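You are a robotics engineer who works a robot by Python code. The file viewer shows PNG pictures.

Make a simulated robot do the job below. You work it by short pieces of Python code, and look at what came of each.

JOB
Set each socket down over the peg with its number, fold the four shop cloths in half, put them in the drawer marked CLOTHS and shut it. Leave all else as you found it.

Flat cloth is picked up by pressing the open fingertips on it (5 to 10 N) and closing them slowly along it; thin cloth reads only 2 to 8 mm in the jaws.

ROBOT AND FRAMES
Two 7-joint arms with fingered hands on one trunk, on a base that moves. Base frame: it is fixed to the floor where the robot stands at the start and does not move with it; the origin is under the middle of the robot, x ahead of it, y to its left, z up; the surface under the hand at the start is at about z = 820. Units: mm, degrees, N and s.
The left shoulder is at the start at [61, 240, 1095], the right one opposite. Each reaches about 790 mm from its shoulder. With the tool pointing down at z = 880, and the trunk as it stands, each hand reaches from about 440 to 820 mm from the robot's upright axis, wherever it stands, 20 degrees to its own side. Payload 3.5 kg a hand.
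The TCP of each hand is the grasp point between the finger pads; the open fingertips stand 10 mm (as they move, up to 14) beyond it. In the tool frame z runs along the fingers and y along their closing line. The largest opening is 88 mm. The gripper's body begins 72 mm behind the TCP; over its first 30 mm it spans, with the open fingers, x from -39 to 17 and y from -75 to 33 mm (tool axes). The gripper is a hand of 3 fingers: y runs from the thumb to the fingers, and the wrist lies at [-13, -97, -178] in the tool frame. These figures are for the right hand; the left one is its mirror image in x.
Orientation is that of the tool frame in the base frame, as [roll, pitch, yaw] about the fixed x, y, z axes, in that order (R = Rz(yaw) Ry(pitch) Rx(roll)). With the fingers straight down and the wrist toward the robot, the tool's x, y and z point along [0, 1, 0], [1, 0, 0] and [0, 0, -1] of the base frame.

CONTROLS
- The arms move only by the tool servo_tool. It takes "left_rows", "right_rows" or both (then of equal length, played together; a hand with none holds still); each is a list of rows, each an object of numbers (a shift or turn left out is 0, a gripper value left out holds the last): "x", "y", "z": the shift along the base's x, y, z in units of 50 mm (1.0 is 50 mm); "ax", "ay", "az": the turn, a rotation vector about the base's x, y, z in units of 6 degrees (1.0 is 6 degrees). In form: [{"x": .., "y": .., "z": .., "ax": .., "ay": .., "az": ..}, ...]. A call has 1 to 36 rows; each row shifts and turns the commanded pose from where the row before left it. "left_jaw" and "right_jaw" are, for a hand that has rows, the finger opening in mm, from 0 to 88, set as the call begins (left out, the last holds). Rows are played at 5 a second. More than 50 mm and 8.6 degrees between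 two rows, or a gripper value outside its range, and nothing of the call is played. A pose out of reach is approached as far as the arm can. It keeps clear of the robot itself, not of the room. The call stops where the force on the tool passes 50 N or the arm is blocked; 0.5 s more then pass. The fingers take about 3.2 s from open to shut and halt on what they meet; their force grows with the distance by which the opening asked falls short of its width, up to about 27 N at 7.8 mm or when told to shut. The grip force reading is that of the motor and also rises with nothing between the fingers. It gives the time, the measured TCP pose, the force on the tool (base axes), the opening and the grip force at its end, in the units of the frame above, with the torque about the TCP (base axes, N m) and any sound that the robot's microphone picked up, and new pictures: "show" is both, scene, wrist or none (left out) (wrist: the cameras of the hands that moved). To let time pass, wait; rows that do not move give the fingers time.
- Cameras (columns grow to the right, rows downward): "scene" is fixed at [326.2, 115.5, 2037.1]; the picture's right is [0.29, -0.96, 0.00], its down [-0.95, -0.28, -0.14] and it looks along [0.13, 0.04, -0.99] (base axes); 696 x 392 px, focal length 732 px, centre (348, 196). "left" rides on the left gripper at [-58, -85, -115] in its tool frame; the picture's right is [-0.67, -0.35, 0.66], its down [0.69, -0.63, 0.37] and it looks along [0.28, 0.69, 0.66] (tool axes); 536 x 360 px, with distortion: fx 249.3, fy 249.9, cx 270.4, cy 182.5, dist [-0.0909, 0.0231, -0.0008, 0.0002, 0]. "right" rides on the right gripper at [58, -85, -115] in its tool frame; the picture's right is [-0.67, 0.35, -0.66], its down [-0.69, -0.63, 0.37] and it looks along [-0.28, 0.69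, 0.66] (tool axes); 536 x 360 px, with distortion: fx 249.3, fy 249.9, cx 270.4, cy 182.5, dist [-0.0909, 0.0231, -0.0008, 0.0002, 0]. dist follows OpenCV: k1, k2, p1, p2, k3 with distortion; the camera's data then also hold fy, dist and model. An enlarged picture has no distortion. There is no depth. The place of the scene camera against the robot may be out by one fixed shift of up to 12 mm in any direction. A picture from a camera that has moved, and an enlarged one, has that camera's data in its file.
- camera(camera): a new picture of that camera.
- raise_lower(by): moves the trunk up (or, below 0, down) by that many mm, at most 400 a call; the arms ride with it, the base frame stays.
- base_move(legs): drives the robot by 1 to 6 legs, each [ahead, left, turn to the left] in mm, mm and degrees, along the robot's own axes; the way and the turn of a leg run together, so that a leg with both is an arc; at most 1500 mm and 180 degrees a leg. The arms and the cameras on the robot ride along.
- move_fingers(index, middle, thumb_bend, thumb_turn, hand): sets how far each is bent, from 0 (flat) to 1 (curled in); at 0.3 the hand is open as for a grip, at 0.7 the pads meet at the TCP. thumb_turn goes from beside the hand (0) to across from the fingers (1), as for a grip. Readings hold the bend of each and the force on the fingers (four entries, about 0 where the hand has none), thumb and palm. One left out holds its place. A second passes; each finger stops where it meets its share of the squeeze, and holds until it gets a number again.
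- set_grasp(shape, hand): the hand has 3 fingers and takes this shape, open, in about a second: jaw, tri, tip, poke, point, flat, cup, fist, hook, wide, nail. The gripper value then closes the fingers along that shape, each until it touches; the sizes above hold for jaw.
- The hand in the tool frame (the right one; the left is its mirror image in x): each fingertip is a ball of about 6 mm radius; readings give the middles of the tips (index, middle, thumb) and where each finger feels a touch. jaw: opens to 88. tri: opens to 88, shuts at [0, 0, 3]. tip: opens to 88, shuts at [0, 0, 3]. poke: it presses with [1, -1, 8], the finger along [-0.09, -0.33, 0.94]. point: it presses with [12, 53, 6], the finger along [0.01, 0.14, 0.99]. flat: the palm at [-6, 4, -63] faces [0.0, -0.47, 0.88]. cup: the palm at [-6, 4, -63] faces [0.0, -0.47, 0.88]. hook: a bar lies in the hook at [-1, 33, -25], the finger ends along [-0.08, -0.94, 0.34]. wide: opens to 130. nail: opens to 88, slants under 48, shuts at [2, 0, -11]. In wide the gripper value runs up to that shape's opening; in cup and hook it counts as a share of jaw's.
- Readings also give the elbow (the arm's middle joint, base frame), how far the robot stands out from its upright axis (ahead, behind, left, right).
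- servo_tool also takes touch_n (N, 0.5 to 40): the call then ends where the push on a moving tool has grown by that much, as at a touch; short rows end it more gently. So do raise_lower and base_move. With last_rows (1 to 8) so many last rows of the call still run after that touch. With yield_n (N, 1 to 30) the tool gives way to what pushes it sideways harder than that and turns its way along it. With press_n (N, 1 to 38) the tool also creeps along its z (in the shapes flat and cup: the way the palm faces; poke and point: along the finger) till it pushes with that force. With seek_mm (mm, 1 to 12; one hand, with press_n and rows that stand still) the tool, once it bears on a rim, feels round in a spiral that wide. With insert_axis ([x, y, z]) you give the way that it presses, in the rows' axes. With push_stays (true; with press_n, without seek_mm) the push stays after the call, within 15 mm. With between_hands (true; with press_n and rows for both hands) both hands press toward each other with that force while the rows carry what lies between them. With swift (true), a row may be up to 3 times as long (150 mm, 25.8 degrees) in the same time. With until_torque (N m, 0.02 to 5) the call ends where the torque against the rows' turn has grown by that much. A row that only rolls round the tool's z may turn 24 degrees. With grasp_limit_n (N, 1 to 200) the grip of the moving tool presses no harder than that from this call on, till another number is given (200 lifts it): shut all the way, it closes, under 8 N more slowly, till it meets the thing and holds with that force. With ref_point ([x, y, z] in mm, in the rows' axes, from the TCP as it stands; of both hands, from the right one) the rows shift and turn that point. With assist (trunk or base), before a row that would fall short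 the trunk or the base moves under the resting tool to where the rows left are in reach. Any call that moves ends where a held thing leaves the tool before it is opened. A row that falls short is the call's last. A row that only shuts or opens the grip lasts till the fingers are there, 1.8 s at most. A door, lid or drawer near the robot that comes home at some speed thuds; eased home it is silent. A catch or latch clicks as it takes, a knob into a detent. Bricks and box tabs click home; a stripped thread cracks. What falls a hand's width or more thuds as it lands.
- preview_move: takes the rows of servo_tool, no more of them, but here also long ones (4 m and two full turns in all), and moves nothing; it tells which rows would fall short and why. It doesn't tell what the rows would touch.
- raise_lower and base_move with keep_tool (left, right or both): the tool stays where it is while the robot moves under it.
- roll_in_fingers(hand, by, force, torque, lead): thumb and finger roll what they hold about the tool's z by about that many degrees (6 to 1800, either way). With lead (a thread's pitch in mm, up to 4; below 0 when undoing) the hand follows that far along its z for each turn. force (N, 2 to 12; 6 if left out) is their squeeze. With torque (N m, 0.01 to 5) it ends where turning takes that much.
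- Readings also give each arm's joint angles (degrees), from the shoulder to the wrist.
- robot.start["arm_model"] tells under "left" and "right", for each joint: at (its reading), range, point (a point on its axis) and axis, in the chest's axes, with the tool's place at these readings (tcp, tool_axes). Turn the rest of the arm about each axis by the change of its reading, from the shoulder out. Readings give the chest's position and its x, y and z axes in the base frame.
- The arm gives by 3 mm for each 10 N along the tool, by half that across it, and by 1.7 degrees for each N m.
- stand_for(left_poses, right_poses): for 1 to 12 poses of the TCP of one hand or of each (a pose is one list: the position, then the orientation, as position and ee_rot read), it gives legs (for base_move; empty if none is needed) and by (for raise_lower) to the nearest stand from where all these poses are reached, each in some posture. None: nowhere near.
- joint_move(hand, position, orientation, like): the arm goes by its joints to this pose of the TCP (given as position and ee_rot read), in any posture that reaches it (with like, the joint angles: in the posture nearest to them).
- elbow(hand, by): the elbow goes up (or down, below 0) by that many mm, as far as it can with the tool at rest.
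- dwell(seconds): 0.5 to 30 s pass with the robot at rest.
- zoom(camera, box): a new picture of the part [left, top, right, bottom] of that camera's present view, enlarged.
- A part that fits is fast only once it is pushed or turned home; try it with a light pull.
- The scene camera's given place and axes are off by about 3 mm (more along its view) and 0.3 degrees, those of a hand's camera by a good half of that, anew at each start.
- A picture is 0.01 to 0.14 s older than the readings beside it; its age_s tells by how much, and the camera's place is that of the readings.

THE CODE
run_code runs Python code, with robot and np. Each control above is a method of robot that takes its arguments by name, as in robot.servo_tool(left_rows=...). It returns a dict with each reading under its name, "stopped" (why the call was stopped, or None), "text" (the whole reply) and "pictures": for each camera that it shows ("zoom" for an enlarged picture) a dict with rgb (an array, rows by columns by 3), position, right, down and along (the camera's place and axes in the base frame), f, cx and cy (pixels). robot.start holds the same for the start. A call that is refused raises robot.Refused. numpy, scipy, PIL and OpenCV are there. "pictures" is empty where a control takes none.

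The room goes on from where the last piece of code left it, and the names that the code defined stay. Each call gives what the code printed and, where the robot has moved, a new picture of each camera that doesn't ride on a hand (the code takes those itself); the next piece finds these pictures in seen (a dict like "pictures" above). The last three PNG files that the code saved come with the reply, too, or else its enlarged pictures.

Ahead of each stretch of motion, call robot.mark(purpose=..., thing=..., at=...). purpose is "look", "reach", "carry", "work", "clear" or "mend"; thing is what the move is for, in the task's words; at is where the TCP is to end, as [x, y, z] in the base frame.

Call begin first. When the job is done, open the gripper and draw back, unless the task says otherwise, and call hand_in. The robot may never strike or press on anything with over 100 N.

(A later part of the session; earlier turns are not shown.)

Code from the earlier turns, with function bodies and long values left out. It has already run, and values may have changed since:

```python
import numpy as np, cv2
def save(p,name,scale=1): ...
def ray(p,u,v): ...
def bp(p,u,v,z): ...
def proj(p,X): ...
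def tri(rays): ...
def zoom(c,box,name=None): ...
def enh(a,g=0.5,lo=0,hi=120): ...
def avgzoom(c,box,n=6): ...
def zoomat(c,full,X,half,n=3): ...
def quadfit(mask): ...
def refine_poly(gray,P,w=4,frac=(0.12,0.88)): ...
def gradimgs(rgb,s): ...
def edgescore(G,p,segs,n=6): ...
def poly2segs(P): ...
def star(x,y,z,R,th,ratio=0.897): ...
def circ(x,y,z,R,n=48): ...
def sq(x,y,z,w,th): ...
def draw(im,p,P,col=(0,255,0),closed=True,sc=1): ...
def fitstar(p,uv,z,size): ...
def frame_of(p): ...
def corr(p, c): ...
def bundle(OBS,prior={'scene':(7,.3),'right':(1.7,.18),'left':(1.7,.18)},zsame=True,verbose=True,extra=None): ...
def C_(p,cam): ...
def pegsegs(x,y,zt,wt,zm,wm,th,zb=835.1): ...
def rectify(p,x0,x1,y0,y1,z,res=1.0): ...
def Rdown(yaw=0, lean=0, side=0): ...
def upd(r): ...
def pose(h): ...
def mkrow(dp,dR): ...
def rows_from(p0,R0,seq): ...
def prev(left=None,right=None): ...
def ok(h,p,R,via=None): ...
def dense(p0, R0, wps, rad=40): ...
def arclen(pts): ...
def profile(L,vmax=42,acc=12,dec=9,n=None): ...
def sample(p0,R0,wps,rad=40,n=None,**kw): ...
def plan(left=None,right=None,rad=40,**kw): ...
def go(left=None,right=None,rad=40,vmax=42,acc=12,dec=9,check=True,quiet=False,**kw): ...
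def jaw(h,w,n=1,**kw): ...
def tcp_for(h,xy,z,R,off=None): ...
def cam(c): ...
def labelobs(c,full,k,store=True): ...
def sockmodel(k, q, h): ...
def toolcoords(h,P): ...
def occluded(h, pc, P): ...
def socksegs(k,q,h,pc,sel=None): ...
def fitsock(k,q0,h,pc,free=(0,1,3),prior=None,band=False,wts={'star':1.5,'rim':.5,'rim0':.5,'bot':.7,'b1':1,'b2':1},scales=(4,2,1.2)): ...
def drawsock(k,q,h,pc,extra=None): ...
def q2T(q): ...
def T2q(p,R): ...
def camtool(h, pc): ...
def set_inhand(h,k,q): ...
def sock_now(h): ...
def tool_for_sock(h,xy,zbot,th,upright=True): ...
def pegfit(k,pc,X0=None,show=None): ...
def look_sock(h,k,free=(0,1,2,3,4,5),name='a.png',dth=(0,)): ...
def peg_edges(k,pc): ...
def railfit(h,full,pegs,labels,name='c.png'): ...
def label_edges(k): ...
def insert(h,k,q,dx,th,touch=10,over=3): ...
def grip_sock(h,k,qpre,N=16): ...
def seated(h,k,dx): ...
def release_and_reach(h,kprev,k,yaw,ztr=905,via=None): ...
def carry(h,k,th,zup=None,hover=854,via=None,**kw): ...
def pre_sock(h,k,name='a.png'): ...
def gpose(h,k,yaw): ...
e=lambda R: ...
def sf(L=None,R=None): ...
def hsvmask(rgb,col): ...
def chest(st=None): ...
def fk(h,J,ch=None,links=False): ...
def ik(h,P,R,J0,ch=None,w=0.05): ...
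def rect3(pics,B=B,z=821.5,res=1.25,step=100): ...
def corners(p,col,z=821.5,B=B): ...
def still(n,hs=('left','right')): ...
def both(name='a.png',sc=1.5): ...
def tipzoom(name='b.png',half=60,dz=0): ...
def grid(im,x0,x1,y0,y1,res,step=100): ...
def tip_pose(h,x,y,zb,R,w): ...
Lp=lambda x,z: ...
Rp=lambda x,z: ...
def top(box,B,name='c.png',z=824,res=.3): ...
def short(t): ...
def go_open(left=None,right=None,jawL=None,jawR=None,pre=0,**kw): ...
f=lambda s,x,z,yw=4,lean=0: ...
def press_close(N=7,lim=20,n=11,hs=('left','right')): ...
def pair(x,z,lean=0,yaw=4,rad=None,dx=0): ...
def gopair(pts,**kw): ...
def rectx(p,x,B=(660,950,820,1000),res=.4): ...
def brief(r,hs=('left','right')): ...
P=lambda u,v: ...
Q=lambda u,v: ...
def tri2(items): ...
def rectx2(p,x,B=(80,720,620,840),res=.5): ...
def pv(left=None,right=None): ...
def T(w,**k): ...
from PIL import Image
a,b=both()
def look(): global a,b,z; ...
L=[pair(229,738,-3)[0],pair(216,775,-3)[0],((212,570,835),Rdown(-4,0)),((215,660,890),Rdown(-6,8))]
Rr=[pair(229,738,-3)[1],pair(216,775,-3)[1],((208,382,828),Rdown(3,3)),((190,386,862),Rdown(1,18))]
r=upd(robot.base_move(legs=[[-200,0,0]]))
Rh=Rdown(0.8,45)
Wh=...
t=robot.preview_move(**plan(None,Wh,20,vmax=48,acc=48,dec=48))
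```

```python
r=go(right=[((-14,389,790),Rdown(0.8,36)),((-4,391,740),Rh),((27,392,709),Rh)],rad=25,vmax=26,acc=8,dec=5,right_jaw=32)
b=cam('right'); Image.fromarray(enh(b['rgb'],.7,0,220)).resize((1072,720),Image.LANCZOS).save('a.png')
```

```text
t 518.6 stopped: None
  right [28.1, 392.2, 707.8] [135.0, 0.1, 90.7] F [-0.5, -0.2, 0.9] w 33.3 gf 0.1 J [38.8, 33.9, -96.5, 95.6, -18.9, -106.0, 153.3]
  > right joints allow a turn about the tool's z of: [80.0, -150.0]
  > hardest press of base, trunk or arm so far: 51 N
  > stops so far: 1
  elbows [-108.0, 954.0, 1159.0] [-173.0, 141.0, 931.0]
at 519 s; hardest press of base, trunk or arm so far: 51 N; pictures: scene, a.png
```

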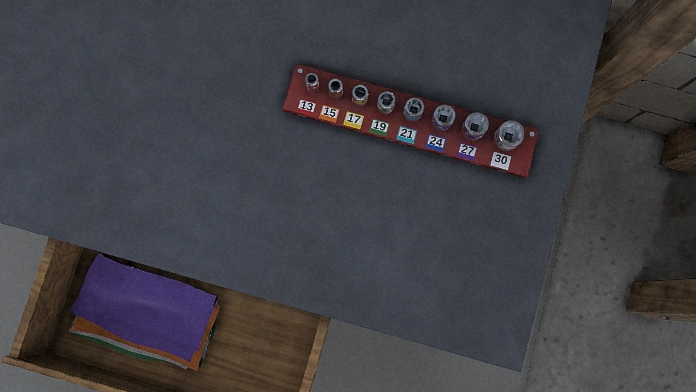

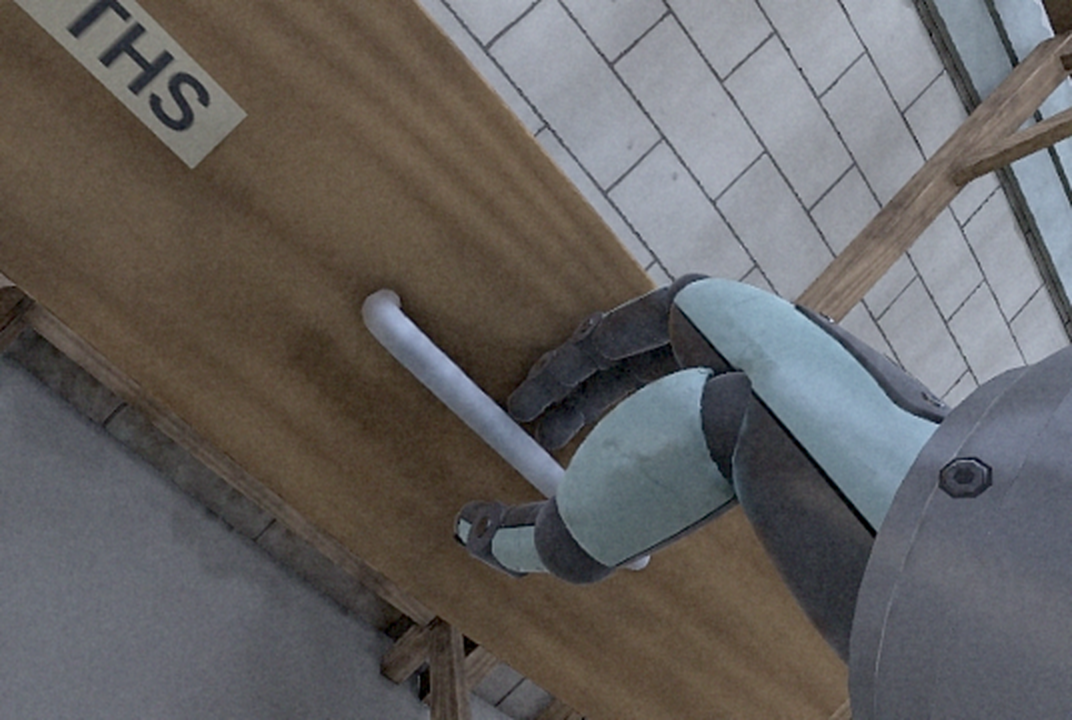

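```python
r=upd(robot.servo_tool(right_rows=[dict(x=0)]*6,right_jaw=0,grasp_limit_n=20)); brief(r,['right'])
robot.mark(purpose='work',thing='drawer marked CLOTHS',at=[272,396,708])
p0,_=pose('right')
r=go(right=[(p0+np.array([231,231*0.017,0]),Rh)],vmax=20,acc=3,dec=2.5)
print(r['text'][:700])
b=cam('right'); Image.fromarray(enh(b['rgb'],.7,0,220)).resize((1072,720),Image.LANCZOS).save('a.png')
```

```text
t 521.4 stopped: None
  right [29.4, 392.3, 706.8] [135.0, 0.0, 90.7] F [0.5, -0.8, 1.5] w 0.0 gf 20.1 J [38.8, 33.9, -96.5, 95.4, -19.0, -105.9, 153.4]
  > right joints allow a turn about the tool's z of: [80.0, -150.0]
  > hardest press of base, trunk or arm so far: 51 N
  > stops so far: 1
  elbows [-108.0, 954.0, 1159.0] [-172.0, 141.0, 930.0]
t 525.7 stopped: None
  right [260.5, 396.3, 705.8] [134.9, 0.0, 90.7] F [-3.9, 0.8, -2.2] w 0.0 gf 19.7 J [59.2, 17.1, -98.4, 44.8, -20.1, -65.3, 158.0]
  > right joints allow a turn about the tool's z of: [50.0, -100.0]
  > hardest press of base, trunk or arm so far: 51 N
  > stops so far: 1
  elbows [-108.0, 954.0, 1159.0] [-89.0, 250.0, 971.0]
time: 525.7
left_position: [16.0, 660.9, 889.9]
left_ee_rot: [172.1, 0.1, 84.0]
left_contact_force: [-0.1, 0.1, 1.7]
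left_wrist_torque: [-0.2, 0.21, 0.14]
left_grip_width: 25.4
left_finger_force: 0.0
left_shape: jaw
left_bend: [0.58, 0.58, 0.58, 1.0]
left_finger forces: [0.1, 0.1, 0.0, 0.0, 0.0, 0.0]
left_fingertips: [[-5.6, 19.6, 3.4], [8.4, 19.6, 3.0], [0.1, -20.6, 2.0]]
left_joint angles: [78.8, 66.2, -94.5, 141.4, 46.8, -91.1, 130.2]
left_elbow: [-108.0, 954.0, 1159.0]
right_position: [260.5, 396.3, 705.8]
right_ee_rot: [134.9, 0.0, 90.7]
right_contact_force: [-3.9, 0.8, -2.2]
right_wrist_torque: [-0.04, 0.27, -0.24]
right_grip_width: 0.0
right_finger_force: 19.7
right_shape: jaw
right_b
at 526 s; hardest press of base, trunk or arm so far: 51 N; pictures: scene, a.png
```

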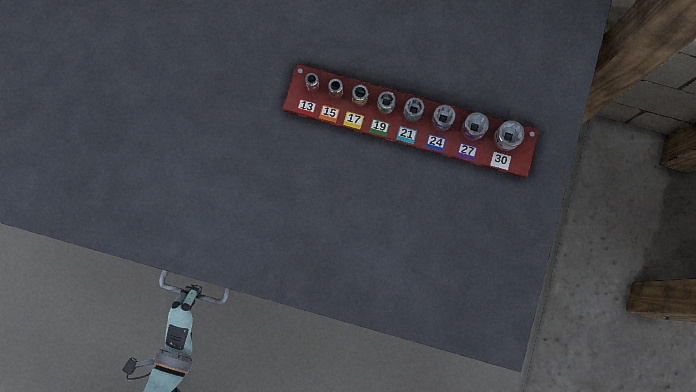

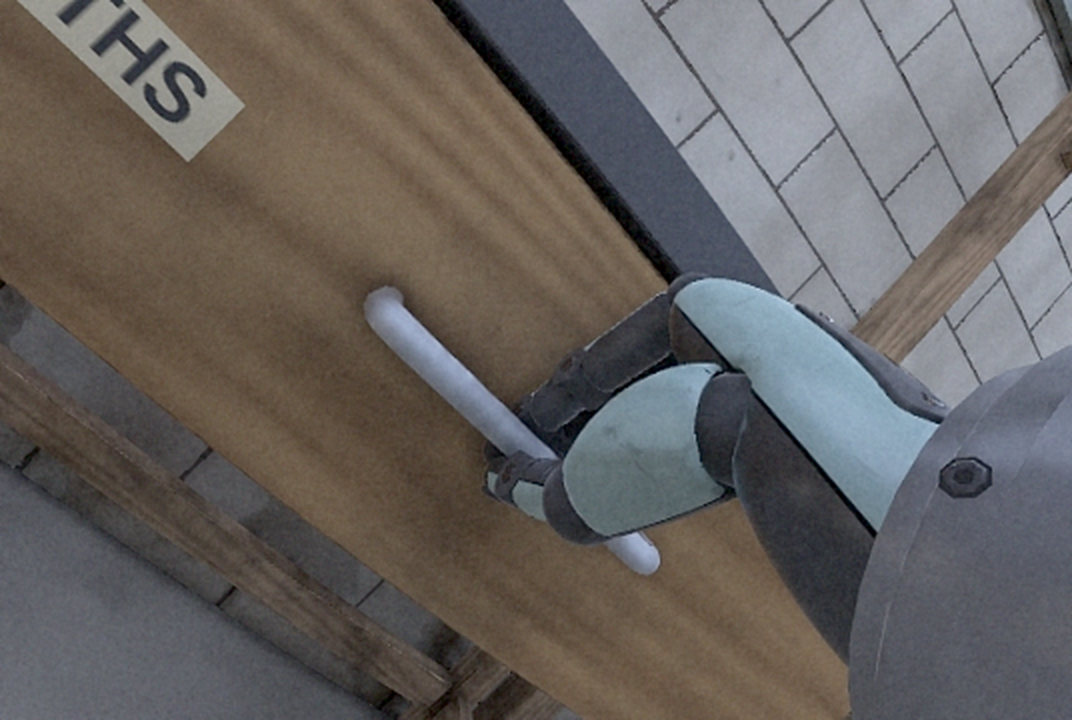

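```python
rows=[dict(x=2.2/50,y=0.035/50)]*11
r=upd(robot.servo_tool(right_rows=rows,touch_n=9)); brief(r,['right'])
print([ (k,r[k]) for k in r if 'sound' in k or 'hear' in k])
z=avgzoom('scene',[130,240,270,330],3)
Image.fromarray(enh(z['rgb'],.7,0,200)).resize((1392,784),Image.LANCZOS).save('s.png')
b=cam('right'); Image.fromarray(enh(b['rgb'],.7,0,220)).resize((1072,720),Image.LANCZOS).save('a.png')
```

```text
t 528.4 stopped: stopped in row 11 (right hand): the force on the tool changed by as much as was asked; the commanded pose now lies on the row's line, as far along as the tool got
  right [278.1, 396.2, 703.9] [134.8, 0.0, 90.7] F [-4.8, 2.3, -4.0] w 0.0 gf 19.6 J [59.7, 12.4, -99.4, 34.0, -23.1, -59.2, 160.7]
  > right joints allow a turn about the tool's z of: [30.0, -80.0]
  > heard: thud
  > hardest press of base, trunk or arm so far: 51 N
  > stops so far: 1
  > stopped in row 11 (right hand): the force on the tool changed by as much as was asked; the commanded pose now lies on the row's line, as far along as the tool got
  elbows [-108.0, 954.0, 1159.0] [-91.0, 274.0, 968.0]
[('heard', 'thud')]
at 528 s; hardest press of base, trunk or arm so far: 51 N; pictures: scene, s.png, a.png
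```

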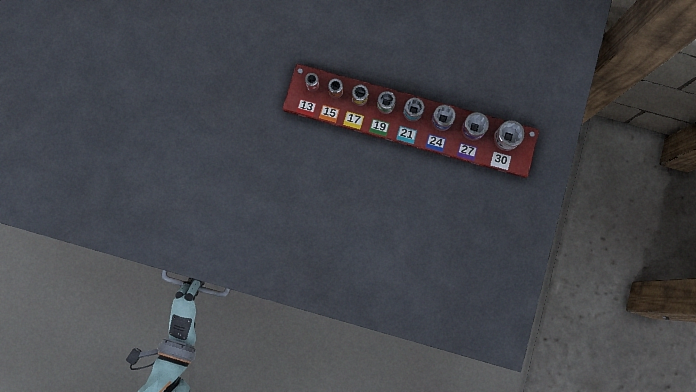

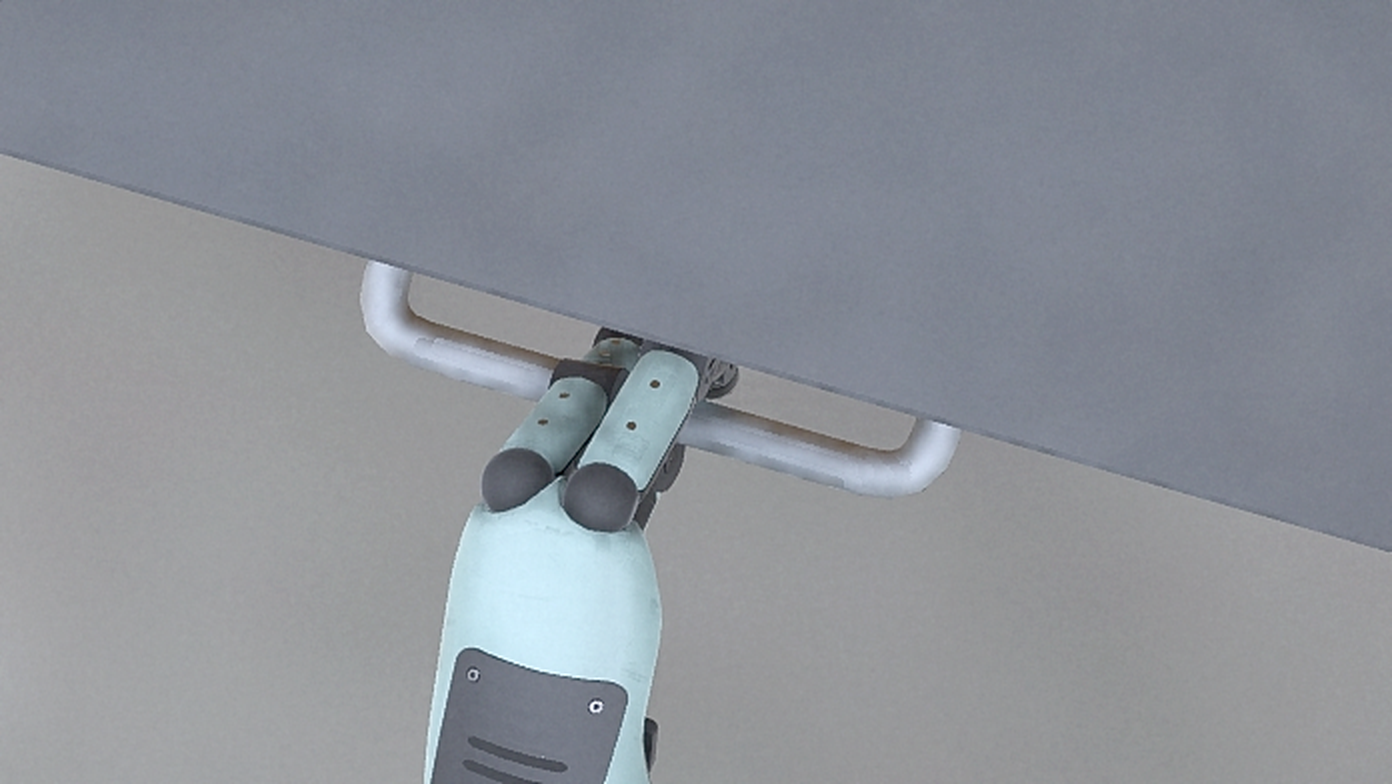

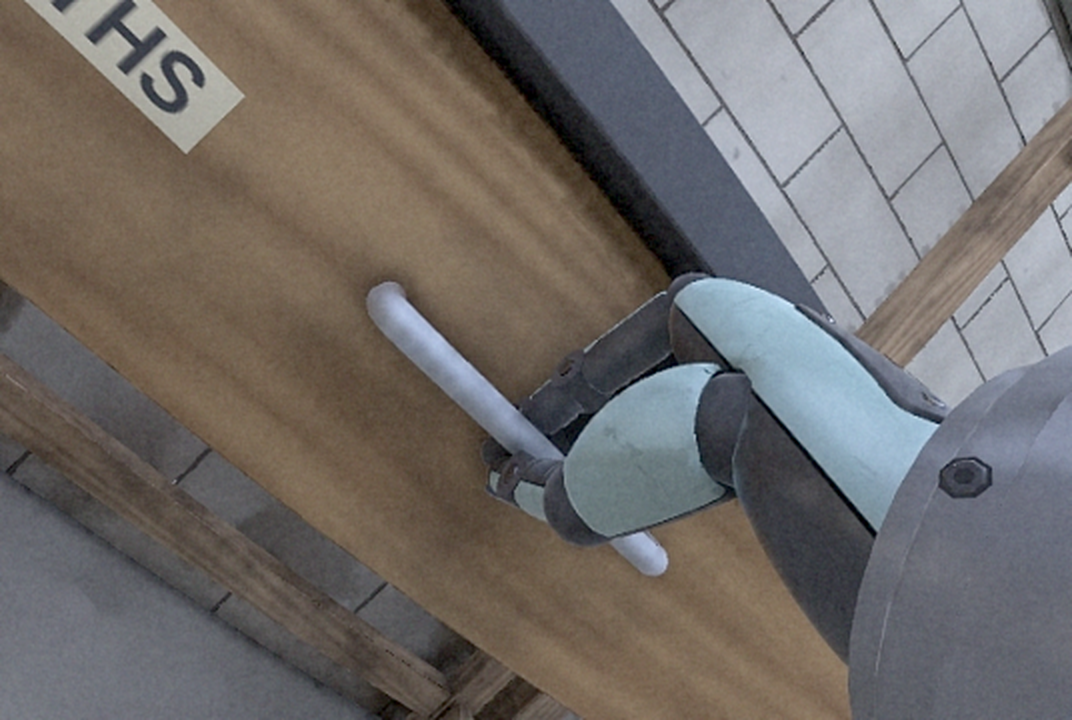

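```python
robot.mark(purpose='clear',thing='handle of the drawer marked CLOTHS',at=[90,350,850])
r=upd(robot.servo_tool(right_rows=[dict(x=0)]*3+[dict(x=-0.5/50,z=0.5/50)]*3,right_jaw=30)); brief(r,['right'])
assert r['right_grip_width']>24
r=go(right=[((238,396,743),Rh),((160,375,800),Rdown(2,36)),((90,350,850),Rdown(4,25))],rad=30,vmax=30,acc=5,dec=8,right_jaw=36)
s=cam('scene'); s0=robot.start['pictures']['scene']
crop=lambda p:np.array(Image.fromarray(enh(p['rgb'][245:325,135:265],.7,0,200)).resize((780,480),Image.LANCZOS))
Image.fromarray(np.hstack([crop(s0),crop(s)])).save('s.png')
a=cam('left');b=cam('right')
Image.fromarray(enh(np.hstack([a['rgb'],b['rgb']]),.7,0,220)).resize((1608,540),Image.LANCZOS).save('a.png')
z=avgzoom('scene',[270,50,550,200],3)
Image.fromarray(enh(z['rgb'],.8,0,220)).resize((1392,784),Image.LANCZOS).save('r.png')
```

```text
t 531.9 stopped: None
  right [275.8, 396.0, 708.7] [135.2, 0.3, 91.0] F [-2.3, -0.4, 0.5] w 28.4 gf 0.1 J [60.1, 14.5, -98.7, 38.0, -22.1, -60.1, 158.6]
  > right joints allow a turn about the tool's z of: [30.0, -80.0]
  > hardest press of base, trunk or arm so far: 51 N
  > stops so far: 1
  elbows [-108.0, 954.0, 1159.0] [-88.0, 264.0, 972.0]
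t 534.9 stopped: None
  right [90.3, 349.7, 850.8] [155.0, -0.3, 93.9] F [-2.3, 0.1, 1.2] w 34.6 gf 0.1 J [62.1, 59.4, -87.9, 126.1, 18.3, -88.7, 130.2]
  > right joints allow a turn about the tool's z of: [100.0, -320.0]
  > hardest press of base, trunk or arm so far: 51 N
  > stops so far: 1
  elbows [-108.0, 954.0, 1159.0] [-116.0, 63.0, 1081.0]
at 535 s; hardest press of base, trunk or arm so far: 51 N; pictures: scene, s.png, a.png, r.png
```

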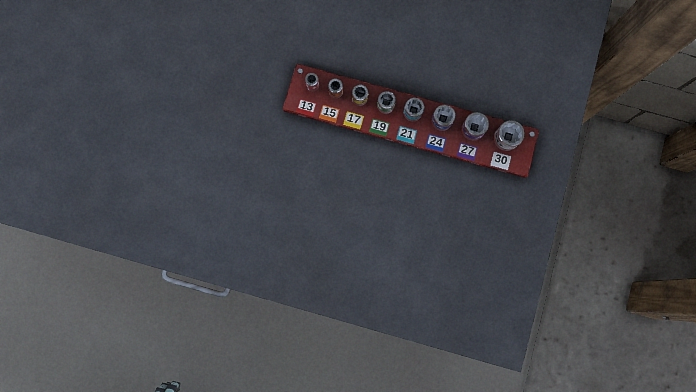

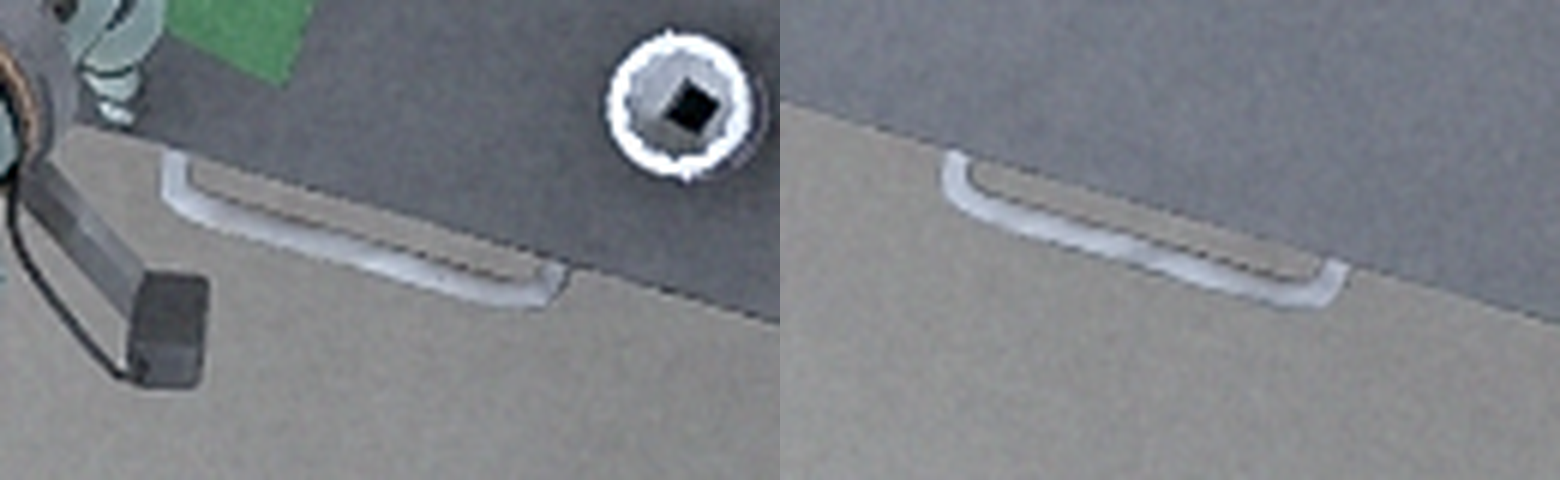

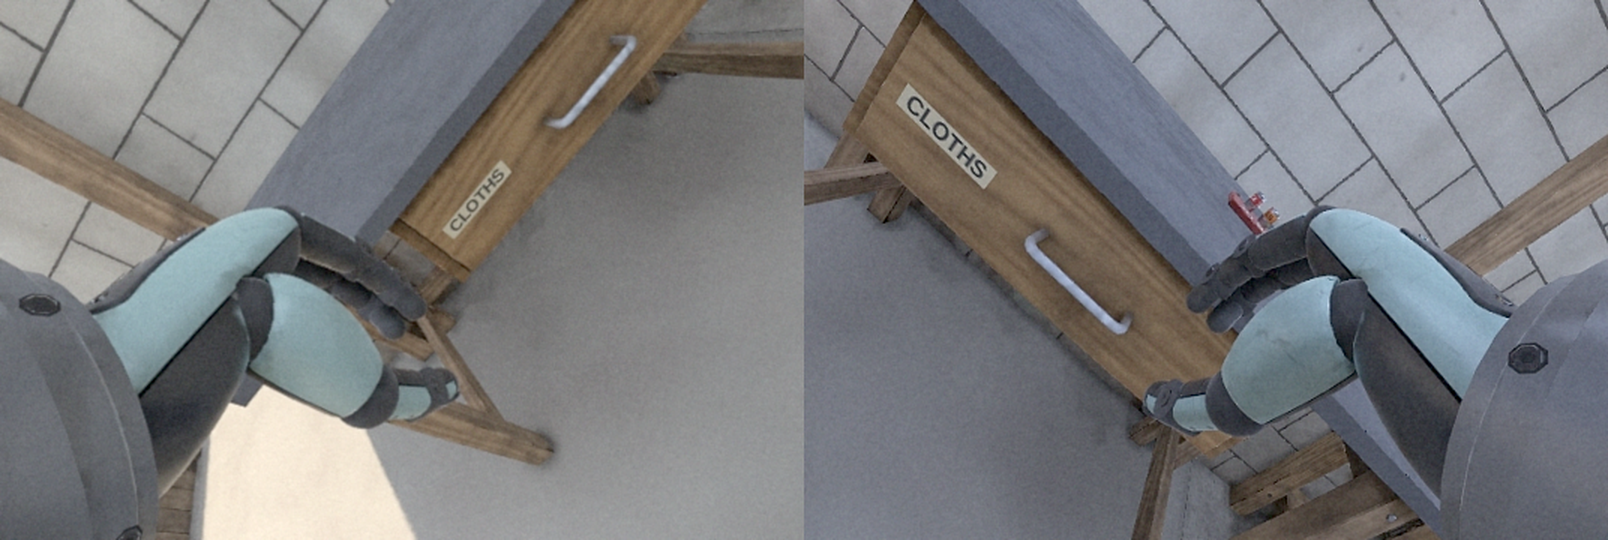

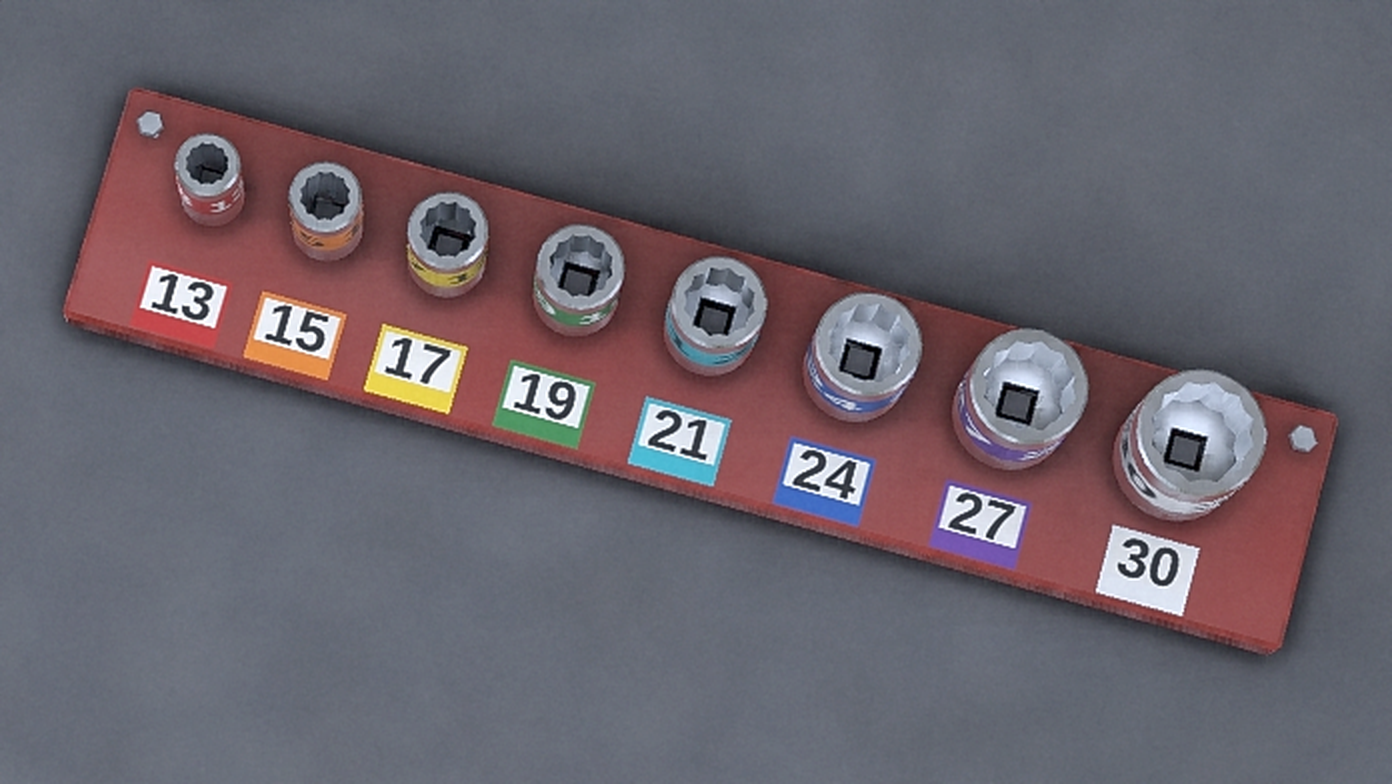

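Request:
hand_in()

```text
Handed in.
```

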